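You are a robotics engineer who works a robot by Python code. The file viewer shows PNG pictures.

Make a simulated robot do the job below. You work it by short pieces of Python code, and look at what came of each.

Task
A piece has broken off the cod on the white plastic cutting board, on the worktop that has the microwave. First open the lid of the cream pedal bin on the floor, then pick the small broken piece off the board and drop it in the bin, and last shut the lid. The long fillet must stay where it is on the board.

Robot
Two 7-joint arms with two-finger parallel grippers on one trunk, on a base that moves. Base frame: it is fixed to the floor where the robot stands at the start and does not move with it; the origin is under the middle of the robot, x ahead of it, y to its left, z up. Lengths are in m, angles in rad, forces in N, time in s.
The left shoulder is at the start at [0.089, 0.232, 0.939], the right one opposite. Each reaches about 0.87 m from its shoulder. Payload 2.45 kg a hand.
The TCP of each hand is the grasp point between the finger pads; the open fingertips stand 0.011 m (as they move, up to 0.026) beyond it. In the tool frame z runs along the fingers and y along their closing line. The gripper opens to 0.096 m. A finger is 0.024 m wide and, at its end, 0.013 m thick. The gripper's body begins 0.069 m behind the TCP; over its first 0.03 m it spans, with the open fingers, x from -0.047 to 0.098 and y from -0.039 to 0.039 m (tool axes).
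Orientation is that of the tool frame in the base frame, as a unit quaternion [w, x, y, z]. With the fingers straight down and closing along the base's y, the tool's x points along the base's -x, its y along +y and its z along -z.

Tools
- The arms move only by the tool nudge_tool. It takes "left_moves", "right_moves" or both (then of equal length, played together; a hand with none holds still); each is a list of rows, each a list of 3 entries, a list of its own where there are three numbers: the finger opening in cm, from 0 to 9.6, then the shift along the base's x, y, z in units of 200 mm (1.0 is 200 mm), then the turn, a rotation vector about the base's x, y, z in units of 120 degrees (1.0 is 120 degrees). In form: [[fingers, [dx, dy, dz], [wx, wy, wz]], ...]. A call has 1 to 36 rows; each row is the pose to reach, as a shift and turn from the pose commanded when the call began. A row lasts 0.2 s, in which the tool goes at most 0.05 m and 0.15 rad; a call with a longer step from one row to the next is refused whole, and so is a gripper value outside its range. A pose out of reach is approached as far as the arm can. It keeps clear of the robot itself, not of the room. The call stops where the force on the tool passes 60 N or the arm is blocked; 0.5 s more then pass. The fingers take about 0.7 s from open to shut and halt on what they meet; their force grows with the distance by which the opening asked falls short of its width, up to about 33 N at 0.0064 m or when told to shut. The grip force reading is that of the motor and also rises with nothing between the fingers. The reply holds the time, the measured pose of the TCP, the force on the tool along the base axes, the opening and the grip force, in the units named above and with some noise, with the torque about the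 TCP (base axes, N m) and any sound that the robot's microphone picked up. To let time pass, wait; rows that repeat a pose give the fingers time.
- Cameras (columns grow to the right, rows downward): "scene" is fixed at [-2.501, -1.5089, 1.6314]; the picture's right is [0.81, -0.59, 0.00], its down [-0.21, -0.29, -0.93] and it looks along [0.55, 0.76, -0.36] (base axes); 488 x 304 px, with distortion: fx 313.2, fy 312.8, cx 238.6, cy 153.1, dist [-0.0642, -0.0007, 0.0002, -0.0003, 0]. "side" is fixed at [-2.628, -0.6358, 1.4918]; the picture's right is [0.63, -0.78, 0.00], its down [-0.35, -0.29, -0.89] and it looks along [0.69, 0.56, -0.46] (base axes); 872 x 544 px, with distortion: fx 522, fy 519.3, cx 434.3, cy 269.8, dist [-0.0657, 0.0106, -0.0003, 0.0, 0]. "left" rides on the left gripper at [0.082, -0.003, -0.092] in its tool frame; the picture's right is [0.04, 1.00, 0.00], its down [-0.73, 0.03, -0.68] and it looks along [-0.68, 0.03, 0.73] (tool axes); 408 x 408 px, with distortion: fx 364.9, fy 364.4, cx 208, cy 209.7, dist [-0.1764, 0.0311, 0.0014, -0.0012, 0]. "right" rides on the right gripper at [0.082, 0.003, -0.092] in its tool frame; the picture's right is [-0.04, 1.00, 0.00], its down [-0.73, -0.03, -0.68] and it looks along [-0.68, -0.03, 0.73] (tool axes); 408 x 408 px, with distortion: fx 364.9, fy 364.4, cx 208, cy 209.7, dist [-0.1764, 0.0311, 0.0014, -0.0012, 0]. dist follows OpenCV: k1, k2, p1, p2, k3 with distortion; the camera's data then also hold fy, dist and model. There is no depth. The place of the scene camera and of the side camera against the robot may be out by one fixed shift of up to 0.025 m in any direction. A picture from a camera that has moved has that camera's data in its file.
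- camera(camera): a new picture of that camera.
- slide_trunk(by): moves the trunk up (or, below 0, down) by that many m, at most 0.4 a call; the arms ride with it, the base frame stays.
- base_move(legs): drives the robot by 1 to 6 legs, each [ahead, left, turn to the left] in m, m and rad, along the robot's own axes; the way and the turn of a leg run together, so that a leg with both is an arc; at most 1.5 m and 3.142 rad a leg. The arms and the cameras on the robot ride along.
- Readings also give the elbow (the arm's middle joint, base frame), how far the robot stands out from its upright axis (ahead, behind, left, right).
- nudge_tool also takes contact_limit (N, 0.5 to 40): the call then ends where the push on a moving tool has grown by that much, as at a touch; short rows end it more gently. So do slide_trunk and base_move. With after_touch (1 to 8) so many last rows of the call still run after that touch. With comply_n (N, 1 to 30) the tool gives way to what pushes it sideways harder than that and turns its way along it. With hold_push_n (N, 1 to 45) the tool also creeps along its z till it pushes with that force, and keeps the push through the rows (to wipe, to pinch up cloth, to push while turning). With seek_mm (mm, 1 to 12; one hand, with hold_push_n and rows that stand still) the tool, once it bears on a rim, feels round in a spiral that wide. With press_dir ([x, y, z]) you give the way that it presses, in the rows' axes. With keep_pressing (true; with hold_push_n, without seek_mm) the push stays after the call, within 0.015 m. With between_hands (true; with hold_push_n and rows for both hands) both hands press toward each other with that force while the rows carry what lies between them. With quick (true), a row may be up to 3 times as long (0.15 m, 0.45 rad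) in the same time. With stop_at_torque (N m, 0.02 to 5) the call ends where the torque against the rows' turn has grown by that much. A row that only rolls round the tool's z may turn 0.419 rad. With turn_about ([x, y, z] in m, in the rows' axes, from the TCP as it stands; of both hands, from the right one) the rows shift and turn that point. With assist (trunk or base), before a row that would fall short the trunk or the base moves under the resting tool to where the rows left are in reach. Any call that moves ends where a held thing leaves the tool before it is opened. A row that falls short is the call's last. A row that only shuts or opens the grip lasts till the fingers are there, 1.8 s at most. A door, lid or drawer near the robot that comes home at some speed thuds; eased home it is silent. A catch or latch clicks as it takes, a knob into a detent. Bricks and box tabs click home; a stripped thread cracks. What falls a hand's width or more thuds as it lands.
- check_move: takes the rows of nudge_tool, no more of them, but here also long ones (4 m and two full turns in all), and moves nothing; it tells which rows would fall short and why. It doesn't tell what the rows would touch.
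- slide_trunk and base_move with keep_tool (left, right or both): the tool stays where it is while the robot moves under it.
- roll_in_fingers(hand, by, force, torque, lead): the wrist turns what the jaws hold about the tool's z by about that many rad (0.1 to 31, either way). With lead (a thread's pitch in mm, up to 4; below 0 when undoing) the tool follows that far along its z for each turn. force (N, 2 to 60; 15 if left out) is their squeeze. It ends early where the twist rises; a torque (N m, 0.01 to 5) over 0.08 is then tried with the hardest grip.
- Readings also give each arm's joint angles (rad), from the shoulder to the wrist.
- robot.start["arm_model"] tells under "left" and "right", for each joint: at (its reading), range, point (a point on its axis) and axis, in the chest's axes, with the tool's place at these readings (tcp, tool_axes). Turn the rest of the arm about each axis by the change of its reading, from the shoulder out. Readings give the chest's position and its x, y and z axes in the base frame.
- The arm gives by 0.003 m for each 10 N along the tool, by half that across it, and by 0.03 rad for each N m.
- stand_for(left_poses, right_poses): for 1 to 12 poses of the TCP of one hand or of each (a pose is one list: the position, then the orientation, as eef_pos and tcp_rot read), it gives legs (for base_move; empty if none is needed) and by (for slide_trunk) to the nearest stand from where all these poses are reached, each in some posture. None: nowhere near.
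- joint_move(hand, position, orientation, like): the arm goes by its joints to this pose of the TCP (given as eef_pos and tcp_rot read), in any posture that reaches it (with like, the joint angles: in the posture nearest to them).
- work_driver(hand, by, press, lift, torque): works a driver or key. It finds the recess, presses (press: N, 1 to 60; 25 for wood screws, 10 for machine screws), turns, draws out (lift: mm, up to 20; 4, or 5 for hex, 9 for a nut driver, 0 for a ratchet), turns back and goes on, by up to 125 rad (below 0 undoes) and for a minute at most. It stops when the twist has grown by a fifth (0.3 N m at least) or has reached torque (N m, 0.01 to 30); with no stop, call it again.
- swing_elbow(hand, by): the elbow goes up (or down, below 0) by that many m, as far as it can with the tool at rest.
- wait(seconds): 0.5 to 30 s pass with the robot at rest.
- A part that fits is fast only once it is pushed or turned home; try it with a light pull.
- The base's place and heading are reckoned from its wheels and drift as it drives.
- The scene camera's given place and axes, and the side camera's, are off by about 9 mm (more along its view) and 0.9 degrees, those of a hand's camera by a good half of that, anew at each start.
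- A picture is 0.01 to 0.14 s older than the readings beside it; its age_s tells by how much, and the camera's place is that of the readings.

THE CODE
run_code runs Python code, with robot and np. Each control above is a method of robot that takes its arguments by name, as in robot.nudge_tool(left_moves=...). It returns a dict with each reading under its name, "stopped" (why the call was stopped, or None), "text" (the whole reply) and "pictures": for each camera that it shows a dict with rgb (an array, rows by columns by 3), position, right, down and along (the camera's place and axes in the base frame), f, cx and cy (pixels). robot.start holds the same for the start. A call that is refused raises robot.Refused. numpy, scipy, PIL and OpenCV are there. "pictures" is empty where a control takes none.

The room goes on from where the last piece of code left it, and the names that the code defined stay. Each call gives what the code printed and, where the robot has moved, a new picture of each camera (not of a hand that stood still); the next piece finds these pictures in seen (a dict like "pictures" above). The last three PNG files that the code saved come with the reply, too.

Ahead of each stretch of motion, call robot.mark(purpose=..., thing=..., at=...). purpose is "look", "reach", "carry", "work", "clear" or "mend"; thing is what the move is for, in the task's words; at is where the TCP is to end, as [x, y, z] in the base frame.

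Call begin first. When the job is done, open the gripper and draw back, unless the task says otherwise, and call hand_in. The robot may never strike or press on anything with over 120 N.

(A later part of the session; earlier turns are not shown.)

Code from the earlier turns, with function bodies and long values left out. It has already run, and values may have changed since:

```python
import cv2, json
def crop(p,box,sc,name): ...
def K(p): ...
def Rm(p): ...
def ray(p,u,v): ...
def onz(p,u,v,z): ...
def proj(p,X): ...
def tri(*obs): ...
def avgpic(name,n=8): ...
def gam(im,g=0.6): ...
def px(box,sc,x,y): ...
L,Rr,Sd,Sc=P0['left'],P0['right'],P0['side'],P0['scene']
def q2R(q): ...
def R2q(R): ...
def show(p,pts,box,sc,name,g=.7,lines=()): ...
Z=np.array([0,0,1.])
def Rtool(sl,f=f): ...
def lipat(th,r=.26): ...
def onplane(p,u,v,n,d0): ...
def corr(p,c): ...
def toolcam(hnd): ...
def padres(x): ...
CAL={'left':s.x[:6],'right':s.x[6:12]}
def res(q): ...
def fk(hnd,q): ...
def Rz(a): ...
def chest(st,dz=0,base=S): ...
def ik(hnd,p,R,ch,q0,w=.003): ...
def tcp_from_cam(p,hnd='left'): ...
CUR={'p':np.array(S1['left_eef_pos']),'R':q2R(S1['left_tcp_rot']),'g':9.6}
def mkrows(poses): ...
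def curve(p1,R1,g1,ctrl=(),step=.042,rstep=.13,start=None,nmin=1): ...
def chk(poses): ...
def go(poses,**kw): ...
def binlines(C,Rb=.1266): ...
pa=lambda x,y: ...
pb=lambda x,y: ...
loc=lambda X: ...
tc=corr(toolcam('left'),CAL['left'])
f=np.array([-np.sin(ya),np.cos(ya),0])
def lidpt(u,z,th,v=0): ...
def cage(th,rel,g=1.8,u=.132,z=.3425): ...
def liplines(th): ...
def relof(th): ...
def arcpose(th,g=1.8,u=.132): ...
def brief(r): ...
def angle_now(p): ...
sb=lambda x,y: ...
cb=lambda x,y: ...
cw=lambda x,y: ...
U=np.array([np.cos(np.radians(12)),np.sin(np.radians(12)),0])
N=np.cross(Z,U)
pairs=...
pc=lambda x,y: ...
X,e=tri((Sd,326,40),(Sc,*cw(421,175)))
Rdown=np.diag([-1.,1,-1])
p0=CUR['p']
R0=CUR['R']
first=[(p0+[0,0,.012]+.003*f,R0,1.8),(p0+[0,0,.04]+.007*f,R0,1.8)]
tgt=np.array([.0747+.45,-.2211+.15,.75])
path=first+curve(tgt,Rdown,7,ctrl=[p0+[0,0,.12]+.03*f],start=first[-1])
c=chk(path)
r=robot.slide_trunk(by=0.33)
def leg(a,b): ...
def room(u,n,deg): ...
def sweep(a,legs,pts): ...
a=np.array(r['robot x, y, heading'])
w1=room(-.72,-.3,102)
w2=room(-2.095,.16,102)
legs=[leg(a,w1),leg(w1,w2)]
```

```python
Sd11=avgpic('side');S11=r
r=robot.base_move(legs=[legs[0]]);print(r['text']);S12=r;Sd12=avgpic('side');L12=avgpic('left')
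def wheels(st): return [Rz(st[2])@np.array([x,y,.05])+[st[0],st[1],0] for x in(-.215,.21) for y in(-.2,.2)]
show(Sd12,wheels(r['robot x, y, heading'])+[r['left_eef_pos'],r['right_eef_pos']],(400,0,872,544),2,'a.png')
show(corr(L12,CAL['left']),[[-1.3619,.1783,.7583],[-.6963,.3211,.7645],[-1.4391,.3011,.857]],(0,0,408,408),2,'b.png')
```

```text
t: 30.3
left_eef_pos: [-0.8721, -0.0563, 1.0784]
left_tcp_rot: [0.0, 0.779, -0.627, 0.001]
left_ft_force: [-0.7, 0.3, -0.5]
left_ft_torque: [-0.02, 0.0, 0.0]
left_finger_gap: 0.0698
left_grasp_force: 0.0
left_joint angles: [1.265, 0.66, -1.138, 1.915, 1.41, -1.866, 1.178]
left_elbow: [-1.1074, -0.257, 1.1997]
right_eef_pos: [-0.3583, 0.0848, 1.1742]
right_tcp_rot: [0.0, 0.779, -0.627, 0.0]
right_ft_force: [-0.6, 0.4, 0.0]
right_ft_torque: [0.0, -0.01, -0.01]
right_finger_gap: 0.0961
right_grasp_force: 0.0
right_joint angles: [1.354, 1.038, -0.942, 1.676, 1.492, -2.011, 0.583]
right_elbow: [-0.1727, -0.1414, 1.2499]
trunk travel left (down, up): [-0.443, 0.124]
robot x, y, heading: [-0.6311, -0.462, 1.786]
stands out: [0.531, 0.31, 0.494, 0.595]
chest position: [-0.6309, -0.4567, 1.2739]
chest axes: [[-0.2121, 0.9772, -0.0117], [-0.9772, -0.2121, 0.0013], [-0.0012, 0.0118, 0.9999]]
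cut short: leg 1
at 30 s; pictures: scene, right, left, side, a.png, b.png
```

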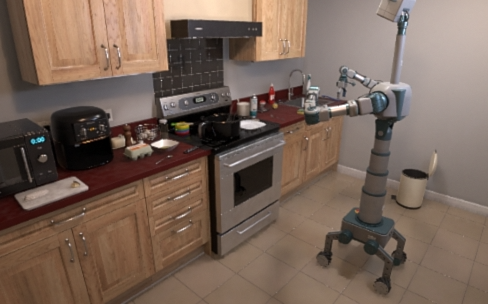

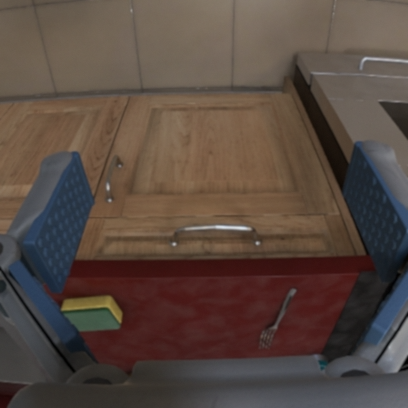

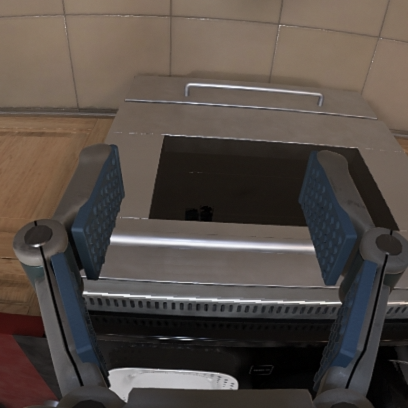

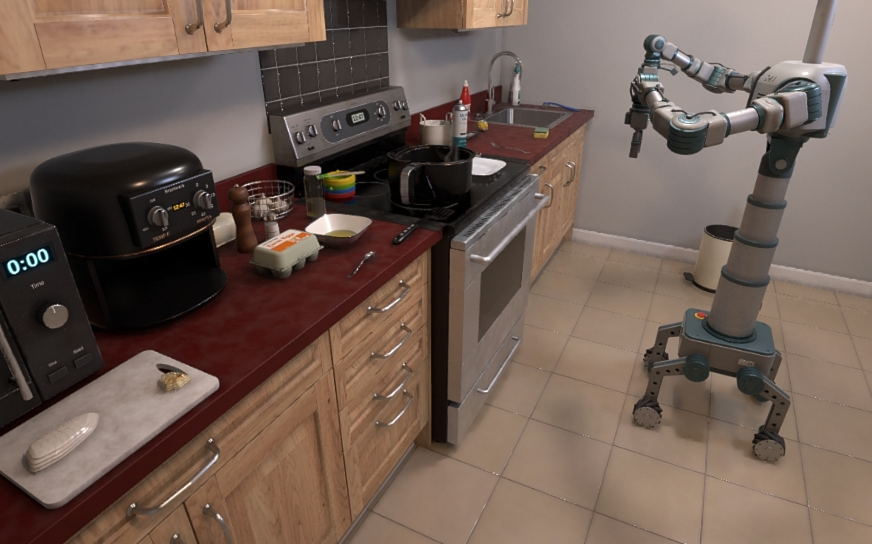

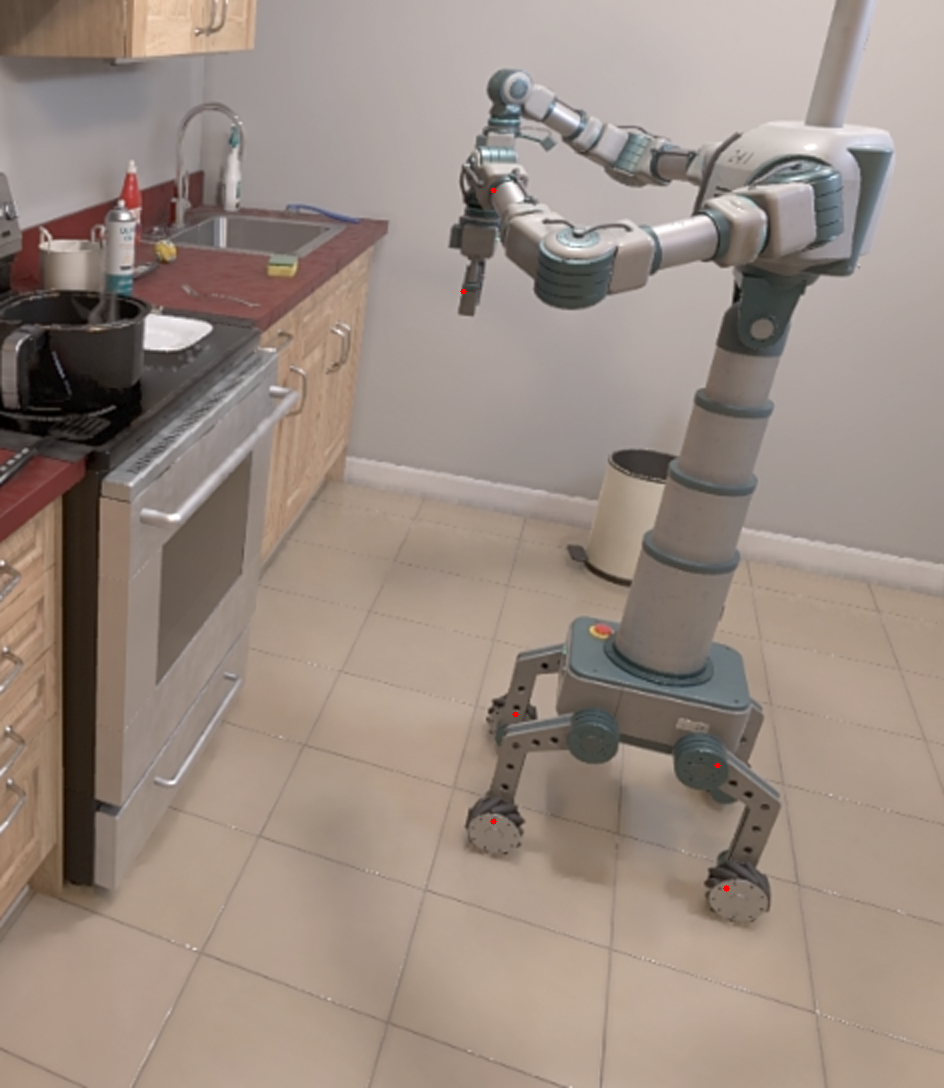

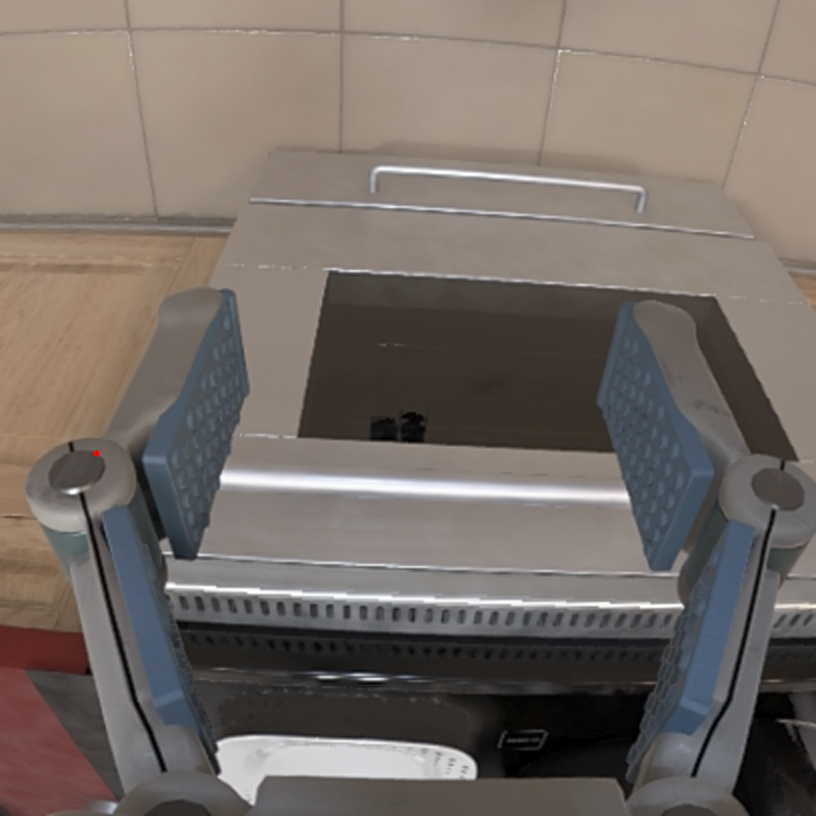

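```python
R12=corr(avgpic('right'),CAL['right'])
X,e=tri((R12,375,269),(corr(L12,CAL['left']),13,335));print('counter corner',X@U,X@N,X[2],e)
for z in(.865,.9):
    for uv in((100,276),(350,272)):X=onz(R12,*uv,z);print(z,X@U,X@N)
a=np.array(S12['robot x, y, heading']);w2=room(-2.095,.15,np.degrees(a[2]));l2=leg(a,w2);print(l2,np.hypot(*l2[:2]))
X,e=tri((R12,375,269),(corr(L12,CAL['left']),13,335))
if X@N>.56:
    r=robot.base_move(legs=[l2]);print(r['text']);S13=r;L13=avgpic('left');Sd13=avgpic('side');R13=avgpic('right')
    show(corr(L13,CAL['left']),[[-2.35,.215,.875]],(0,0,408,408),2.5,'b.png')
```

```text
counter corner -0.5837485979265551 0.541650623534406 0.9177773752294996 [2.6153641486756606e-05, 2.6153641486592593e-05]
0.865 -0.11181633260418443 0.6046414799339115
0.865 -0.5737403479884533 0.6161884062345037
0.9 -0.13091971920463227 0.5590502961152234
0.9 -0.5527724437127919 0.5695955419941316
[0.47864723408019466, 1.3788997699421623, 0.0] 1.4596121917273672
at 30 s; pictures: none, as the robot has not moved
```

```python
crop(gam(R12['rgb'],.6),(270,40,408,370),4,'a.png')
crop(gam(L12['rgb'],.6),(0,290,100,408),8,'b.png')
crop(gam(Sd12['rgb'],.7),(460,100,610,290),6,'c.png')
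```

```text
at 30 s; pictures: a.png, b.png, c.png
```

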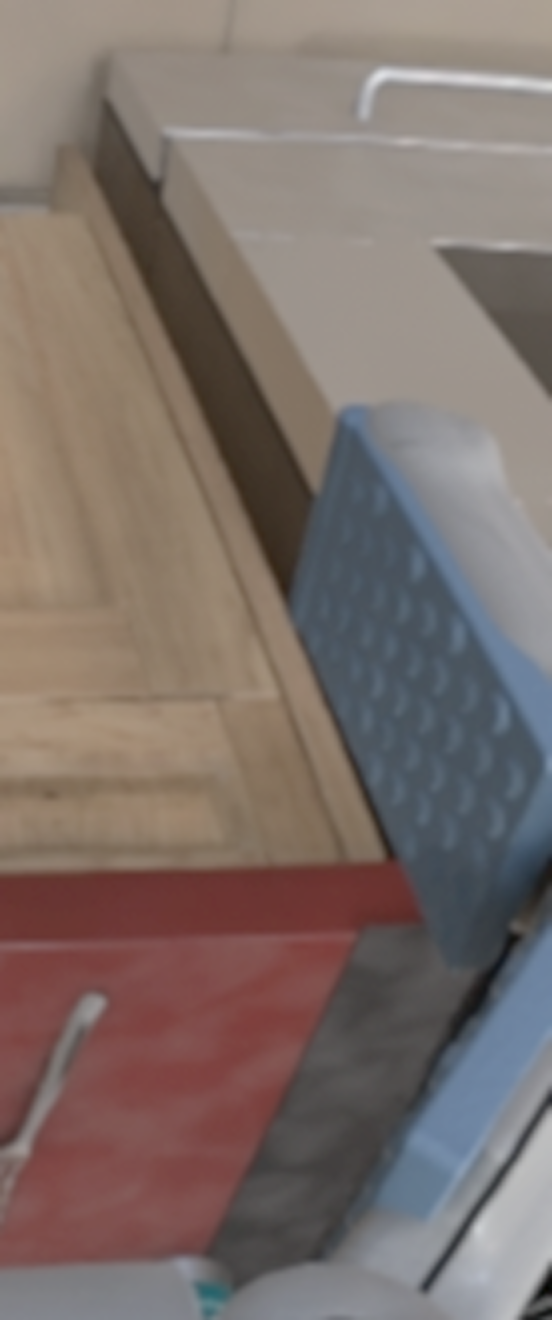

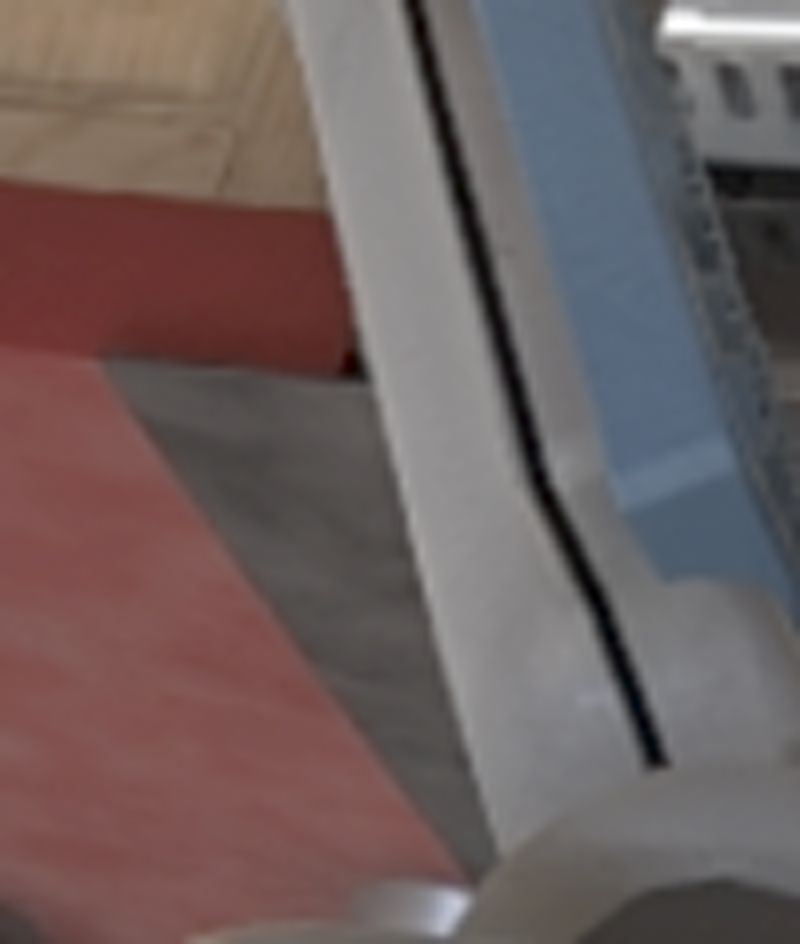

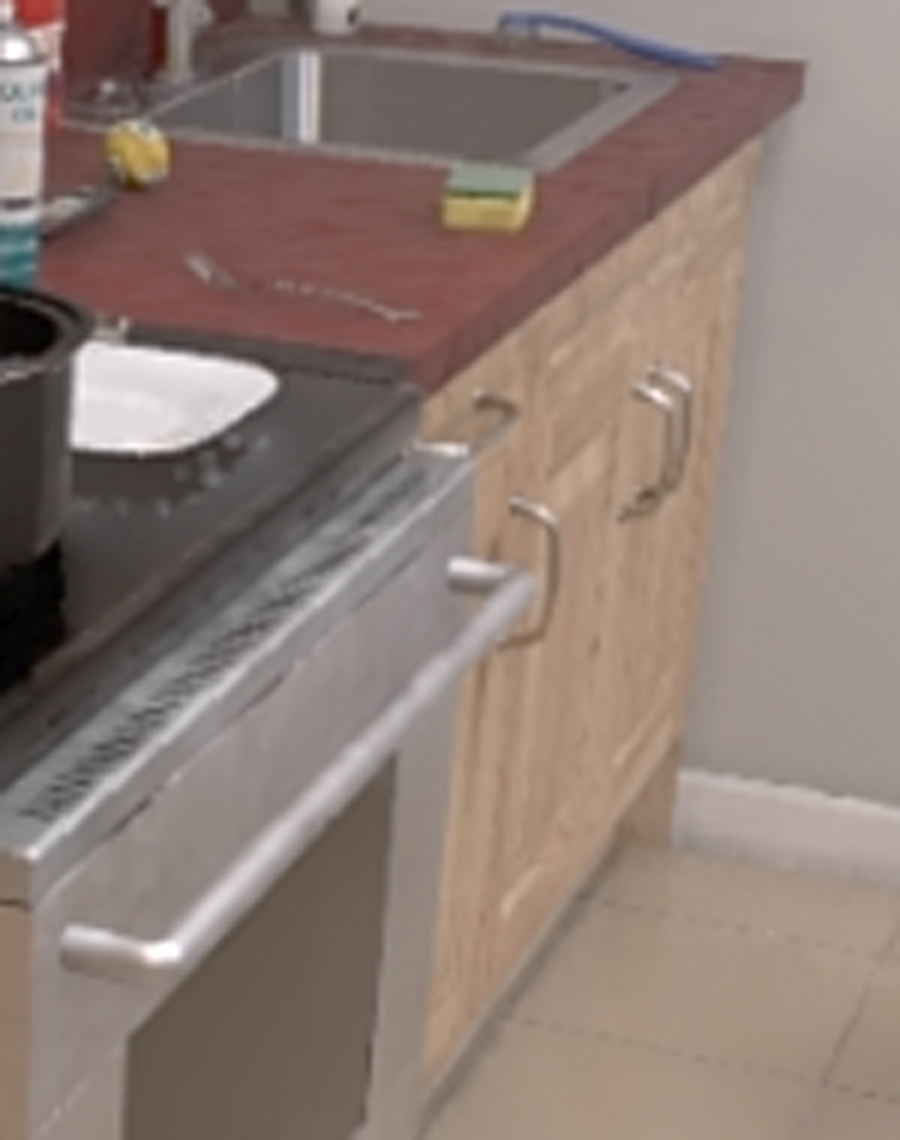

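```python
A=corr(L12,CAL['left']);ra=lambda x,y:px((270,40),4,x,y)
for k,(a_,b_) in {'strip':(ra(359,928),px((0,290),8,100,355)),'drawer':(ra(163,132),px((0,0),2,250,200)),'window':(ra(433,243),px((0,0),2,329,269)),'foot':(ra(108,52),px((0,0),2,271,152))}.items():
    X,e=tri((R12,*a_),(A,*b_));print(k,X@U,X@N,X[2],e,proj(Sd,X))
print(px((460,100),6,418,358))
for z in(.88,.9,.92):
    X=onz(Sd,*sb(700,245),z+.02);Y=onz(Sd,*sb(800,385),z);print(z,'piece',X@U,X@N,'edge',Y@N,onz(Sd,442,231,z)@N,onz(Sd,*px((460,100),6,418,358),z)@np.c_[U,N])
```

```text
strip -0.5677343290044671 0.5661439329600897 0.9032090661543629 [0.0002611605339910318, 0.0002611605339912553] [[528.7479 159.2248]]
drawer -0.6317052282475197 0.5055870591504471 0.1924562007312598 [4.4141457702656086e-05, 4.41414577024908e-05] [[524.6637 310.974 ]]
window -0.7681139235447375 0.4975169393135781 0.4004789680661294 [0.0009801231129023026, 0.0009801231129021924] [[520.265  285.3799]]
foot -0.629030290298465 0.5089340795586386 -0.005063050011005033 [0.00018137541481323235, 0.0001813754148131678] [[520.938  344.6009]]
(529.25, 159.25)
0.88 piece -2.2728446152682045 0.664197216481807 edge 0.5736782852371834 0.5672138143191139 [-0.4829  0.5893]
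0.9 piece -2.2873737647268784 0.6391985163277247 edge 0.5524559051680542 0.5462027605304052 [-0.5555  0.5676]
0.92 piece -2.3019029141855527 0.6141998161736428 edge 0.531233525098925 0.5251917067416967 [-0.628   0.5459]
at 30 s; pictures: none, as the robot has not moved
```

```python
a=np.array(S12['robot x, y, heading']);w2=room(-2.13,.115,np.degrees(a[2]));l2=leg(a,w2);print(l2,np.hypot(*l2[:2]))
pe=-2.287*U+.64*N+.92*Z
robot.mark(purpose='reach',thing='small broken piece of cod',at=[float(x) for x in pe+[0,0,.02]])
r=robot.base_move(legs=[l2]);print(r['text']);S13=r;L13=avgpic('left');Sd13=avgpic('side');R13=avgpic('right')
show(corr(L13,CAL['left']),[pe],(0,0,408,408),2.5,'b.png')
```

```text
[0.4438495601127601, 1.414100933082833, 0.0] 1.4821214123539372
t: 38.0
left_eef_pos: [-2.3413, 0.0932, 1.0795]
left_tcp_rot: [-0.001, 0.767, -0.642, 0.002]
left_ft_force: [-0.8, -0.5, -0.1]
left_ft_torque: [0.03, -0.02, 0.01]
left_finger_gap: 0.0698
left_grasp_force: 0.0
left_joint angles: [1.265, 0.66, -1.138, 1.915, 1.41, -1.866, 1.178]
left_elbow: [-2.5814, -0.0997, 1.1999]
right_eef_pos: [-1.8209, 0.2158, 1.1743]
right_tcp_rot: [0.0, 0.766, -0.642, 0.001]
right_ft_force: [-0.1, 0.3, 0.2]
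right_ft_torque: [0.0, 0.0, 0.01]
right_finger_gap: 0.0961
right_grasp_force: 0.1
right_joint angles: [1.354, 1.038, -0.942, 1.676, 1.492, -2.011, 0.583]
right_elbow: [-1.6461, -0.018, 1.2502]
trunk travel left (down, up): [-0.443, 0.124]
robot x, y, heading: [-2.1155, -0.3213, 1.746]
stands out: [0.531, 0.304, 0.494, 0.595]
chest position: [-2.1158, -0.3143, 1.2747]
chest axes: [[-0.1744, 0.9846, -0.0118], [-0.9847, -0.1744, 0.0013], [-0.0008, 0.0119, 0.9999]]
at 38 s; pictures: scene, right, left, side, b.png
```

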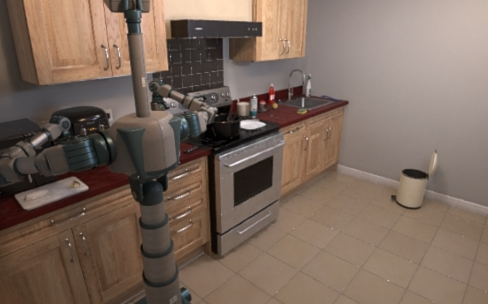

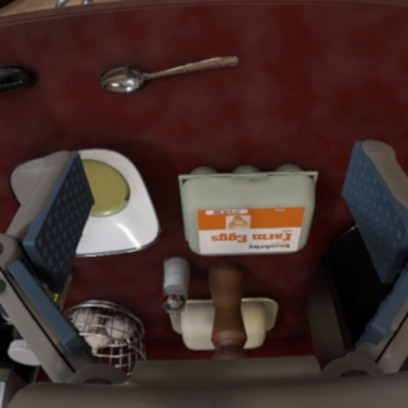

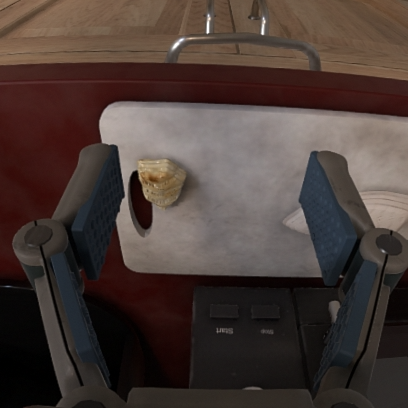

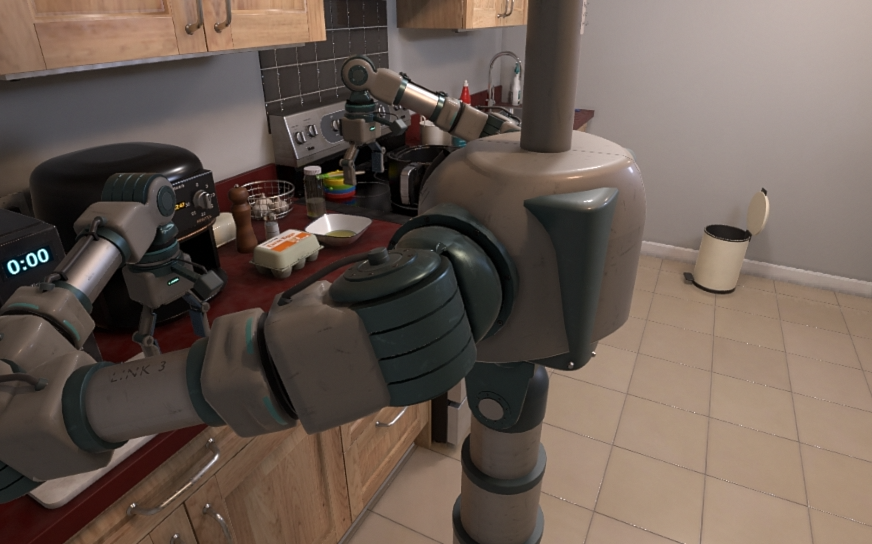

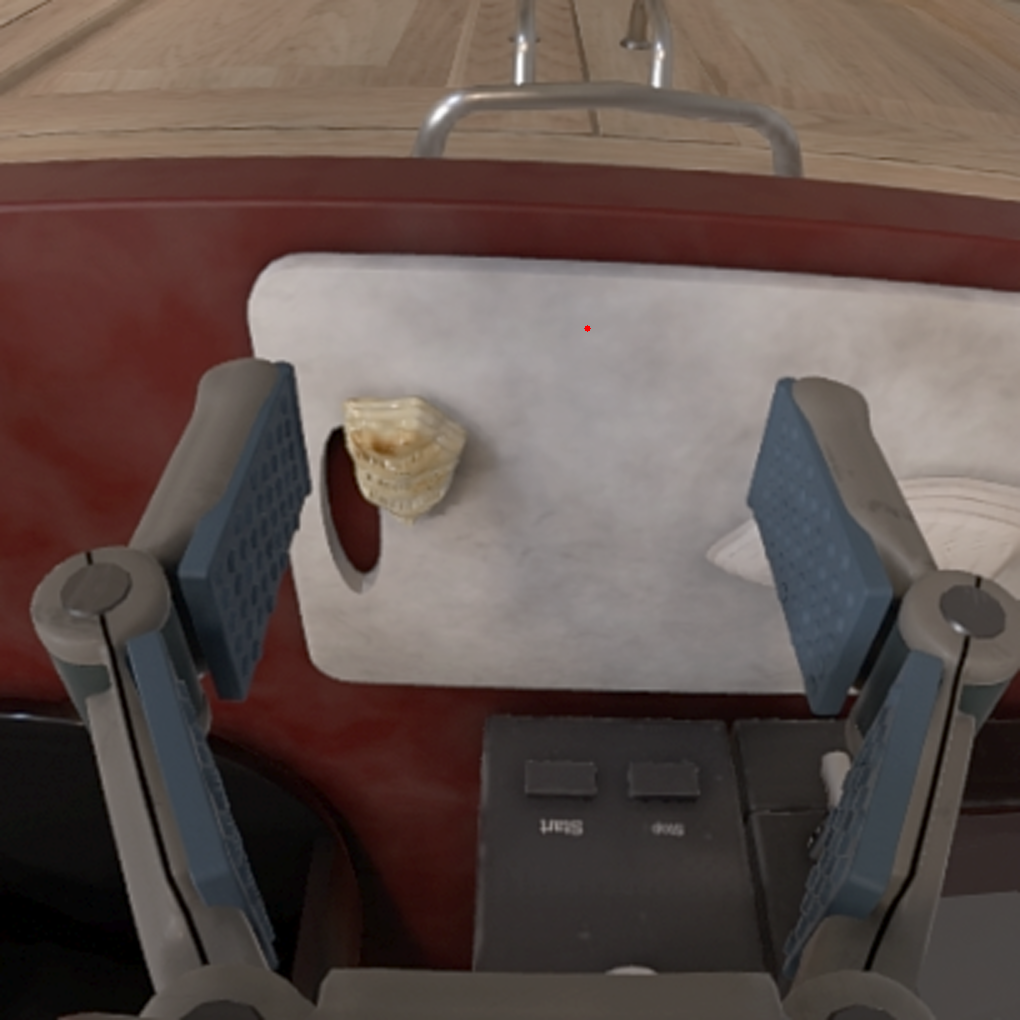

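```python
A=corr(L13,CAL['left']);CUR['p'],CUR['R']=tcp_from_cam(L13);print(CUR)
hd=S13['robot x, y, heading'][2];O=np.r_[S13['robot x, y, heading'][:2],0]
torob=lambda X:Rz(-hd)@(X-O);fromrob=lambda x:Rz(hd)@np.array(x)+O
for k,xy in dict(a=(346,402),b=(416,396),c=(466,436),d=(448,490),boardFR=(262,268),boardBR=(322,672),boardF=(1000,298),boardB=(800,693),fillet=(707,553)).items():print(k,torob(onz(A,*cw(*xy),.912)))
for k,xy in dict(mw=(484,716),mw2=(735,720),edge=(400,202),fry=(200,740),fry2=(30,712)).items():print(k,torob(onz(A,*cw(*xy),.903)))
print(torob(CUR['p']))
crop(gam(L13['rgb'],.8),(115,145,205,245),11,'a.png')
```

```text
{'p': array([-2.3398,  0.0956,  1.079 ]), 'R': array([[ 0.1761, -0.9844,  0.0024],
       [-0.9844, -0.1761,  0.0019],
       [-0.0015, -0.0027, -1.    ]]), 'g': np.float64(7.0)}
a [0.5453 0.0895 0.912 ]
b [0.5421 0.1136 0.912 ]
c [0.5582 0.1306 0.912 ]
d [0.5831 0.124  0.912 ]
boardFR [0.4955 0.0669 0.912 ]
boardBR [0.6918 0.0655 0.912 ]
boardF [0.4926 0.3039 0.912 ]
boardB [0.6984 0.2855 0.912 ]
fillet [0.6107 0.225  0.912 ]
mw [0.7329 0.1387 0.903 ]
mw2 [0.7321 0.2628 0.903 ]
edge [0.4769 0.1098 0.903 ]
fry [ 0.764  -0.0086  0.903 ]
fry2 [ 0.7485 -0.0981  0.903 ]
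[0.4496 0.1482 1.079 ]
at 38 s; pictures: a.png
```

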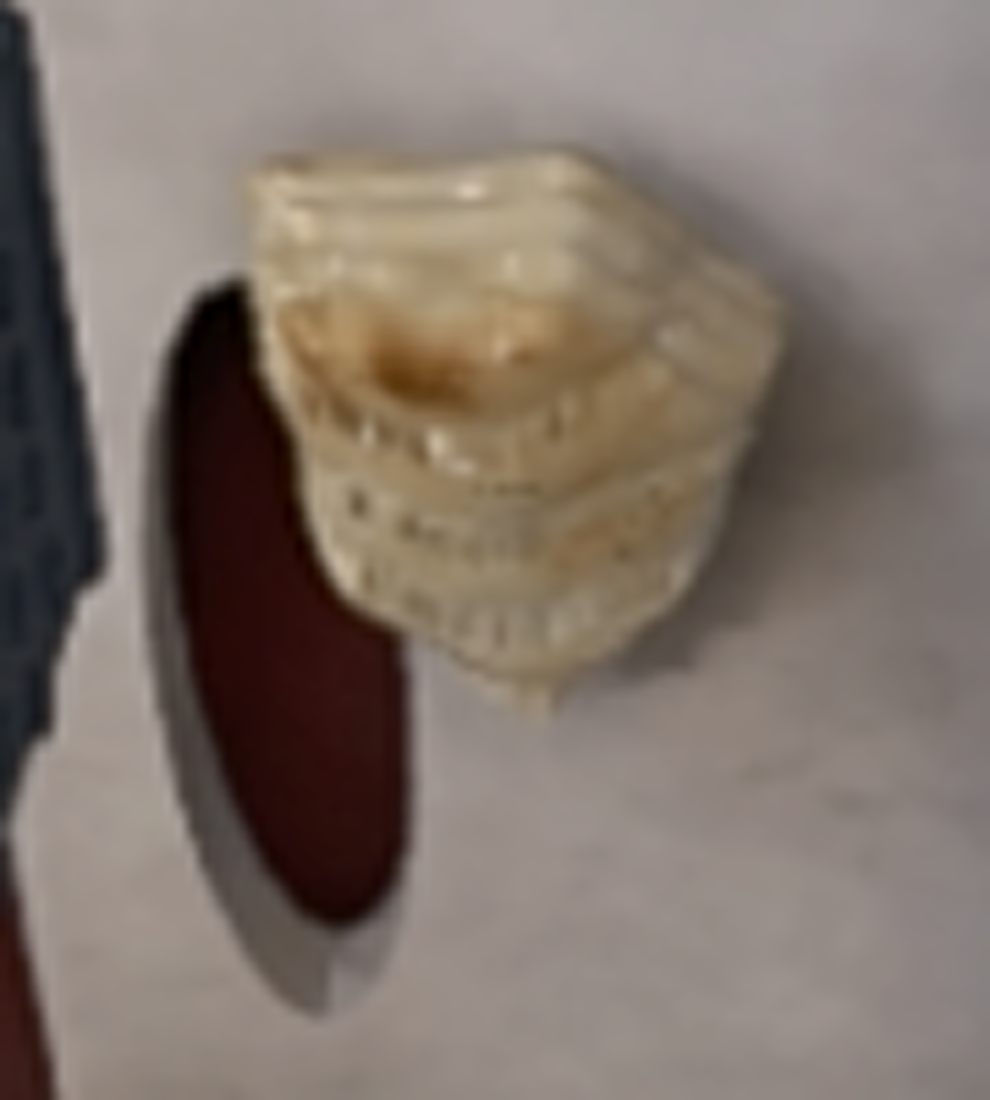

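```python
Rd=Rz(hd)@Rdown
tgt=fromrob([.548,.108,.99])
path=curve(tgt,Rd,7,ctrl=[fromrob([.53,.115,1.05])],step=.03)
c=chk(path+[(fromrob([.565,.108,.935]),Rd,7)])
if 'every row' in c['text']:
    r=go(path);L14=avgpic('left',12);S14=r
    crop(gam(L14['rgb'],.8),(150,80,280,210),8,'a.png')
```

```text
6 rows: every row is in reach
t: 39.6
left_eef_pos: [-2.3195, 0.1959, 0.9917]
left_tcp_rot: [0.0, 0.767, -0.642, 0.002]
left_ft_force: [-0.5, 0.4, 0.2]
left_ft_torque: [0.03, -0.02, 0.01]
left_finger_gap: 0.0698
left_grasp_force: 0.1
left_joint angles: [1.295, 0.445, -1.36, 1.429, 1.307, -1.613, 0.951]
left_elbow: [-2.5221, -0.0571, 1.1906]
right_eef_pos: [-1.8213, 0.2157, 1.1745]
right_tcp_rot: [0.0, 0.766, -0.642, 0.0]
right_ft_force: [-0.4, 0.0, 0.2]
right_ft_torque: [-0.01, -0.02, 0.02]
right_finger_gap: 0.0961
right_grasp_force: 0.1
right_joint angles: [1.354, 1.038, -0.942, 1.679, 1.494, -2.011, 0.586]
right_elbow: [-1.6461, -0.018, 1.2502]
left joints allow a turn about the tool's z of: [3.84, -2.094]
trunk travel left (down, up): [-0.443, 0.124]
robot x, y, heading: [-2.1156, -0.3213, 1.746]
stands out: [0.598, 0.304, 0.427, 0.595]
chest position: [-2.1156, -0.3139, 1.2749]
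chest axes: [[-0.1744, 0.9846, -0.0121], [-0.9847, -0.1744, 0.0016], [-0.0006, 0.0122, 0.9999]]
at 40 s; pictures: scene, left, side, a.png
```

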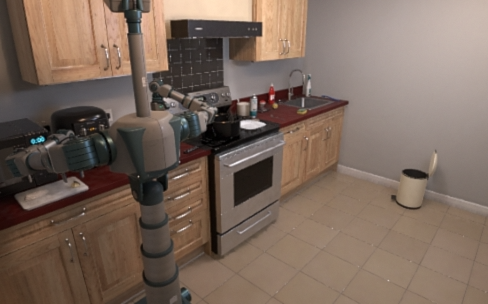

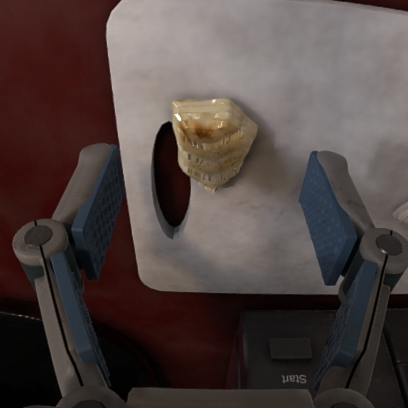

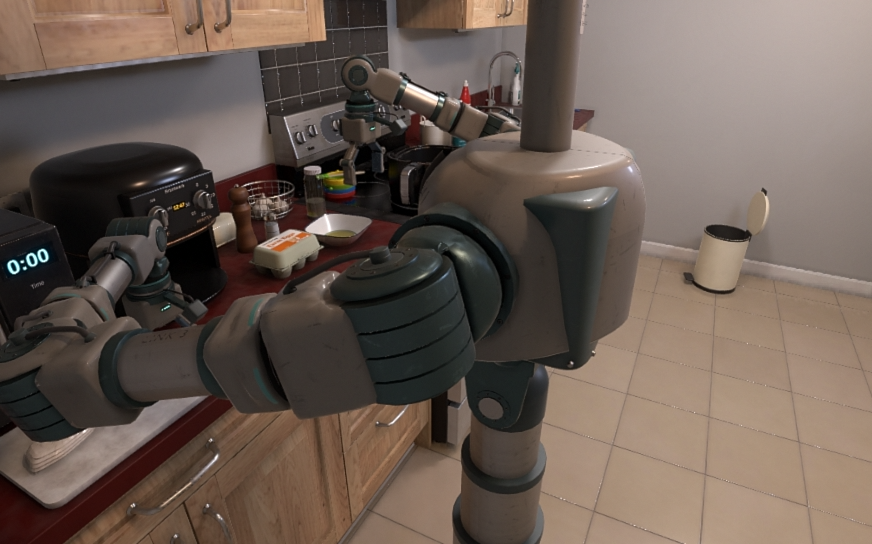

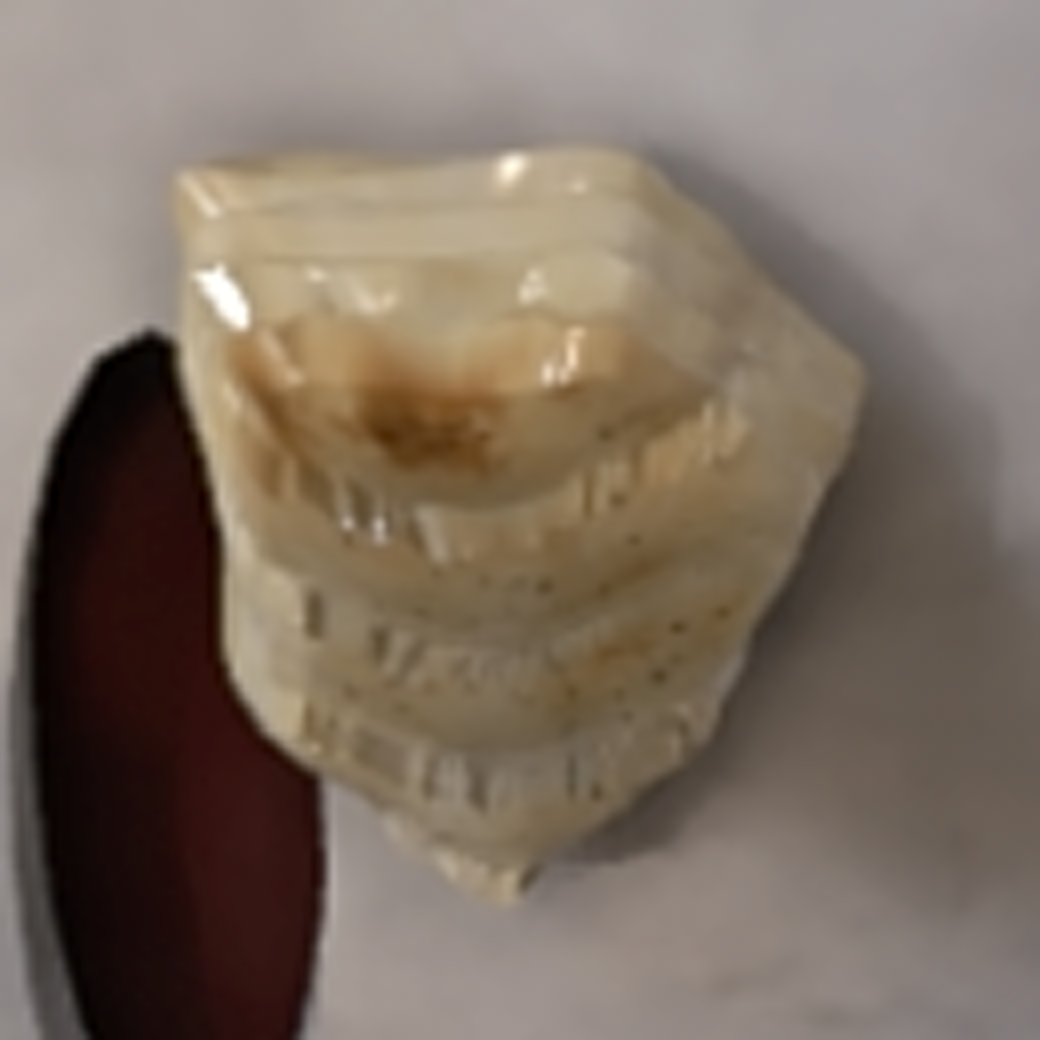

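```python
A=corr(L13,CAL['left']);B=corr(L14,CAL['left']);print(torob(tcp_from_cam(L14)[0]),torob(CUR['p']))
pa=lambda x,y:px((115,145),11,x,y);pb=lambda x,y:px((150,80),8,x,y)
M={'a':((250,172),(176,172)),'b':((570,150),(625,150)),'c':((785,305),(868,370)),'d':((690,590),(715,735)),'tip':((540,715),(510,903)),'e':((340,590),(262,730)),'brown':((415,372),(425,430)),'dot1':((358,500),(314,615)),'dot2':((625,552),(655,678)),'hole':((240,278),(158,328))}
for k,(a_,b_) in M.items():
    X,e=tri((A,*pa(*a_)),(B,*pb(*b_)));print(k,torob(X),round(e[0],4))
# plane sweep on board
def ortho(p,z,xs,ys):
    G=np.array([[x,y,z] for x in xs for y in ys])@Rz(hd).T+O;uv=proj(p,G).reshape(len(xs),len(ys),2).astype(np.float32)
    return cv2.remap(p['rgb'],uv[...,0],uv[...,1],cv2.INTER_CUBIC)
from scipy.ndimage import gaussian_filter as gf
def ncc(a,b,s=6):
    a=a.astype(float).mean(2);b=b.astype(float).mean(2);a=gf(a,1)-gf(a,s);b=gf(b,1)-gf(b,s);return (a*b).sum()/np.sqrt((a*a).sum()*(b*b).sum())
for nm,xs,ys in(('board tex',np.arange(.52,.66,.001),np.arange(.14,.16,.001)),('board right edge',np.arange(.51,.55,.001),np.arange(.05,.075,.001)),('board back edge',np.arange(.67,.715,.001),np.arange(.08,.16,.001)),('piece',np.arange(.55,.575,.0005),np.arange(.098,.12,.0005))):
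    zs=np.arange(.895,.945,.001);sc=[ncc(ortho(A,z,xs,ys),ortho(B,z,xs,ys)) for z in zs];print(nm,zs[np.argmax(sc)],max(sc))
```

```text
[0.5455 0.1093 0.9888] [0.548 0.108 0.99 ]
a [0.5401 0.0898 0.9188] 0.0006
b [0.5355 0.1153 0.9223] 0.0004
c [0.5493 0.1311 0.9219] 0.0003
d [0.5735 0.1237 0.9271] 0.0001
tip [0.5886 0.1112 0.926 ] 0.0003
e [0.5785 0.0946 0.922 ] 0.0004
brown [0.5484 0.1043 0.933 ] 0.0003
dot1 [0.5656 0.0979 0.9269] 0.0001
dot2 [0.5664 0.1191 0.9313] 0.0001
hole [0.5513 0.088  0.9171] 0.0003
board tex 0.916 0.8228520650269586
board right edge 0.895 0.5915455835762958
board back edge 0.93 0.987664401004683
piece 0.929 0.6560740531173181
at 40 s; pictures: none, as the robot has not moved
```

```python
CUR['p'],CUR['R']=tcp_from_cam(L14)
Rg=Rz(hd+np.radians(4))@Rdown
tgt=fromrob([.5555,.111,.9465])
robot.mark(purpose='reach',thing='small broken piece of cod',at=[float(x) for x in tgt])
path=[(fromrob([.553,.1107,.972]),Rg,6.4),(fromrob([.5555,.111,.956]),Rg,5.8),(fromrob([.5555,.111,.949]),Rg,5.8),(tgt,Rg,5.8)]
r=go(path);L15=avgpic('left',12);S15=r;print(torob(tcp_from_cam(L15)[0]))
crop(gam(L15['rgb'],.8),(100,90,330,270),5,'a.png')
```

```text
t: 40.6
left_eef_pos: [-2.3214, 0.208, 0.9497]
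left_tcp_rot: [0.002, 0.788, -0.615, -0.003]
left_ft_force: [0.6, -0.6, 3.7]
left_ft_torque: [0.04, -0.13, -0.01]
left_finger_gap: 0.0585
left_grasp_force: 0.8
left_joint angles: [1.244, 0.405, -1.375, 1.328, 1.255, -1.553, 0.963]
left_elbow: [-2.5041, -0.0518, 1.1733]
right_eef_pos: [-1.8213, 0.2158, 1.1744]
right_tcp_rot: [0.0, 0.767, -0.642, 0.0]
right_ft_force: [0.0, -1.0, 0.0]
right_ft_torque: [0.01, 0.0, -0.02]
right_finger_gap: 0.0961
right_grasp_force: 0.2
right_joint angles: [1.354, 1.038, -0.942, 1.677, 1.492, -2.011, 0.586]
right_elbow: [-1.6461, -0.018, 1.2502]
left joints allow a turn about the tool's z of: [3.84, -2.094]
trunk travel left (down, up): [-0.443, 0.124]
robot x, y, heading: [-2.1156, -0.3213, 1.746]
stands out: [0.611, 0.304, 0.413, 0.595]
chest position: [-2.1154, -0.3138, 1.275]
chest axes: [[-0.1744, 0.9846, -0.0121], [-0.9847, -0.1744, 0.0017], [-0.0004, 0.0123, 0.9999]]
[0.5585 0.1106 0.9483]
at 41 s; pictures: scene, left, side, a.png
```

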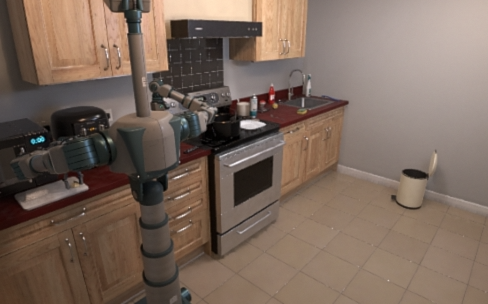

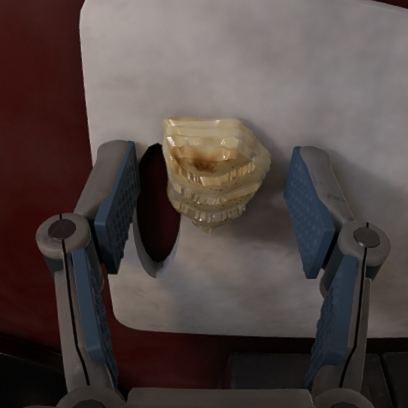

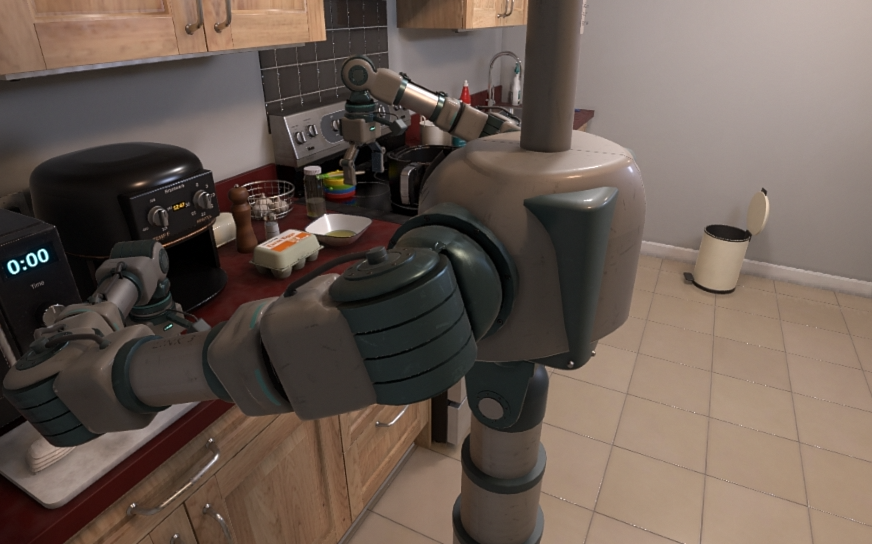

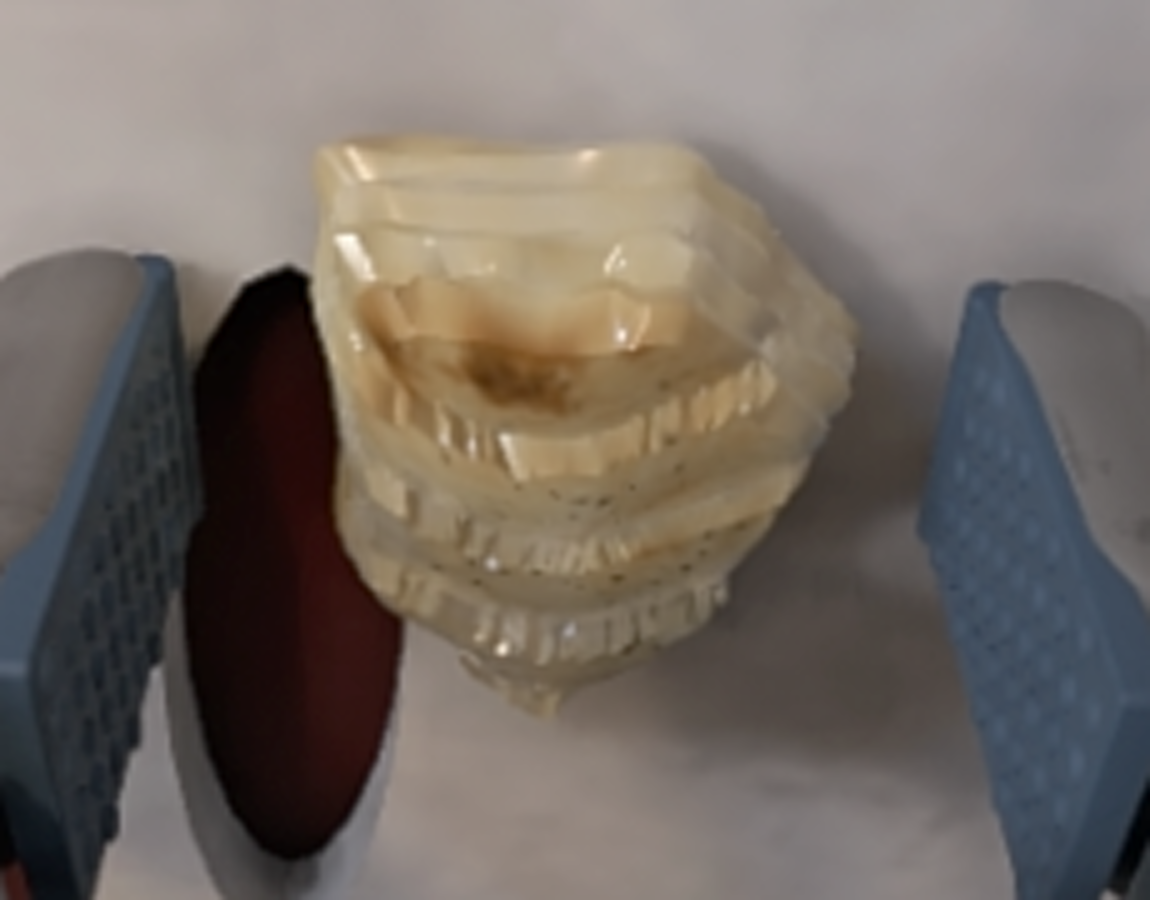

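```python
pcx=lambda x,y:px((100,90),5,x,y)
print('tips',[onplane(tc,*pcx(*xy),[1,0,0],s) for xy,s in(((170,260),.0114),((975,286),.0114),((203,500),-.0114),((919,530),-.0114))])
for z in(.023,.020):
    print(z,{k:np.round(onplane(tc,*pcx(*xy),[0,0,1],z)[:2],4) for k,xy in dict(a=(316,152),b=(695,150),c=(858,330),r1=(312,290),hole=(292,265)).items()})
for z in(.02,.013):
    print(z,{k:np.round(onplane(tc,*pcx(*xy),[0,0,1],z)[:2],4) for k,xy in dict(r2=(336,510),e=(380,600),d=(725,615),c2=(850,390),tip=(548,715)).items()})
D=corr(L15,CAL['left'])
for k,c_ in dict(a=(316,152),c=(858,330),hole=(292,265),brown=(515,375),tip=(548,715)).items():
    print(k,torob(tri((B,*pb(*M[k][1])),(D,*pcx(*c_)))[0]),torob(tri((A,*pa(*M[k][0])),(B,*pb(*M[k][1])),(D,*pcx(*c_)))[0]))
```

```text
tips [array([ 0.0114, -0.0294,  0.0228]), array([0.0114, 0.0294, 0.0231]), array([-0.0114, -0.0289,  0.0234]), array([-0.0114,  0.0289,  0.0224])]
0.023 {'a': array([ 0.0203, -0.0185]), 'b': array([0.0214, 0.0077]), 'c': array([0.0071, 0.0212]), 'r1': array([ 0.009 , -0.0192]), 'hole': array([ 0.0111, -0.0206])}
0.02 {'a': array([ 0.0219, -0.0181]), 'b': array([0.023 , 0.0074]), 'c': array([0.0091, 0.0205]), 'r1': array([ 0.0109, -0.0188]), 'hole': array([ 0.0129, -0.0202])}
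0.02 {'r2': array([-0.0093, -0.0178]), 'e': array([-0.0186, -0.0146]), 'd': array([-0.0191,  0.0137]), 'c2': array([0.0037, 0.0207]), 'tip': array([-0.0314, -0.0003])}
0.013 {'r2': array([-0.0036, -0.017 ]), 'e': array([-0.0123, -0.0139]), 'd': array([-0.0128,  0.0125]), 'c2': array([0.0086, 0.0191]), 'tip': array([-0.0243, -0.0006])}
a [0.5186 0.0938 0.9643] [0.5412 0.0899 0.9186]
c [0.5419 0.1284 0.9372] [0.5487 0.1311 0.9243]
hole [0.5339 0.0914 0.9496] [0.5511 0.0885 0.9189]
brown [0.5354 0.1046 0.9565] [0.5458 0.105  0.9385]
tip [0.5753 0.1107 0.9428] [0.582  0.1116 0.9345]
at 41 s; pictures: none, as the robot has not moved
```

```python
pg=CUR['p']+[0,0,.0048]+.001*Rg[:,1]
r=go([(pg,Rg,5.4),(pg,Rg,4.7),(pg,Rg,4.2),(pg,Rg,3.85)]);L16=avgpic('left',8);S16=r;print(torob(tcp_from_cam(L16)[0]))
crop(gam(L16['rgb'],.8),(100,90,330,270),5,'a.png')
```

```text
t: 41.6
left_eef_pos: [-2.323, 0.2069, 0.9521]
left_tcp_rot: [0.002, 0.788, -0.616, -0.002]
left_ft_force: [0.1, 1.3, 0.2]
left_mean force: [-0.29, -0.06, -0.6]
left_ft_torque: [0.0, -0.04, 0.0]
left_finger_gap: 0.0382
left_grasp_force: 0.0
left_joint angles: [1.248, 0.41, -1.372, 1.337, 1.258, -1.562, 0.965]
left_elbow: [-2.5087, -0.0533, 1.1764]
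right_eef_pos: [-1.8214, 0.216, 1.1743]
right_tcp_rot: [0.0, 0.767, -0.642, 0.001]
right_ft_force: [0.2, -0.3, 1.2]
right_mean force: [0.18, -0.19, 0.33]
right_ft_torque: [0.0, 0.03, 0.0]
right_finger_gap: 0.0961
right_grasp_force: 0.0
right_joint angles: [1.354, 1.038, -0.942, 1.677, 1.492, -2.011, 0.586]
right_elbow: [-1.6461, -0.018, 1.2502]
left joints allow a turn about the tool's z of: [3.84, -2.094]
trunk travel left (down, up): [-0.443, 0.124]
robot x, y, heading: [-2.1156, -0.3213, 1.746]
stands out: [0.611, 0.304, 0.415, 0.595]
chest position: [-2.1148, -0.3149, 1.2753]
chest axes: [[-0.1744, 0.9846, -0.0124], [-0.9847, -0.1744, 0.0017], [-0.0005, 0.0125, 0.9999]]
[0.5572 0.1125 0.9526]
at 42 s; pictures: scene, left, side, a.png
```

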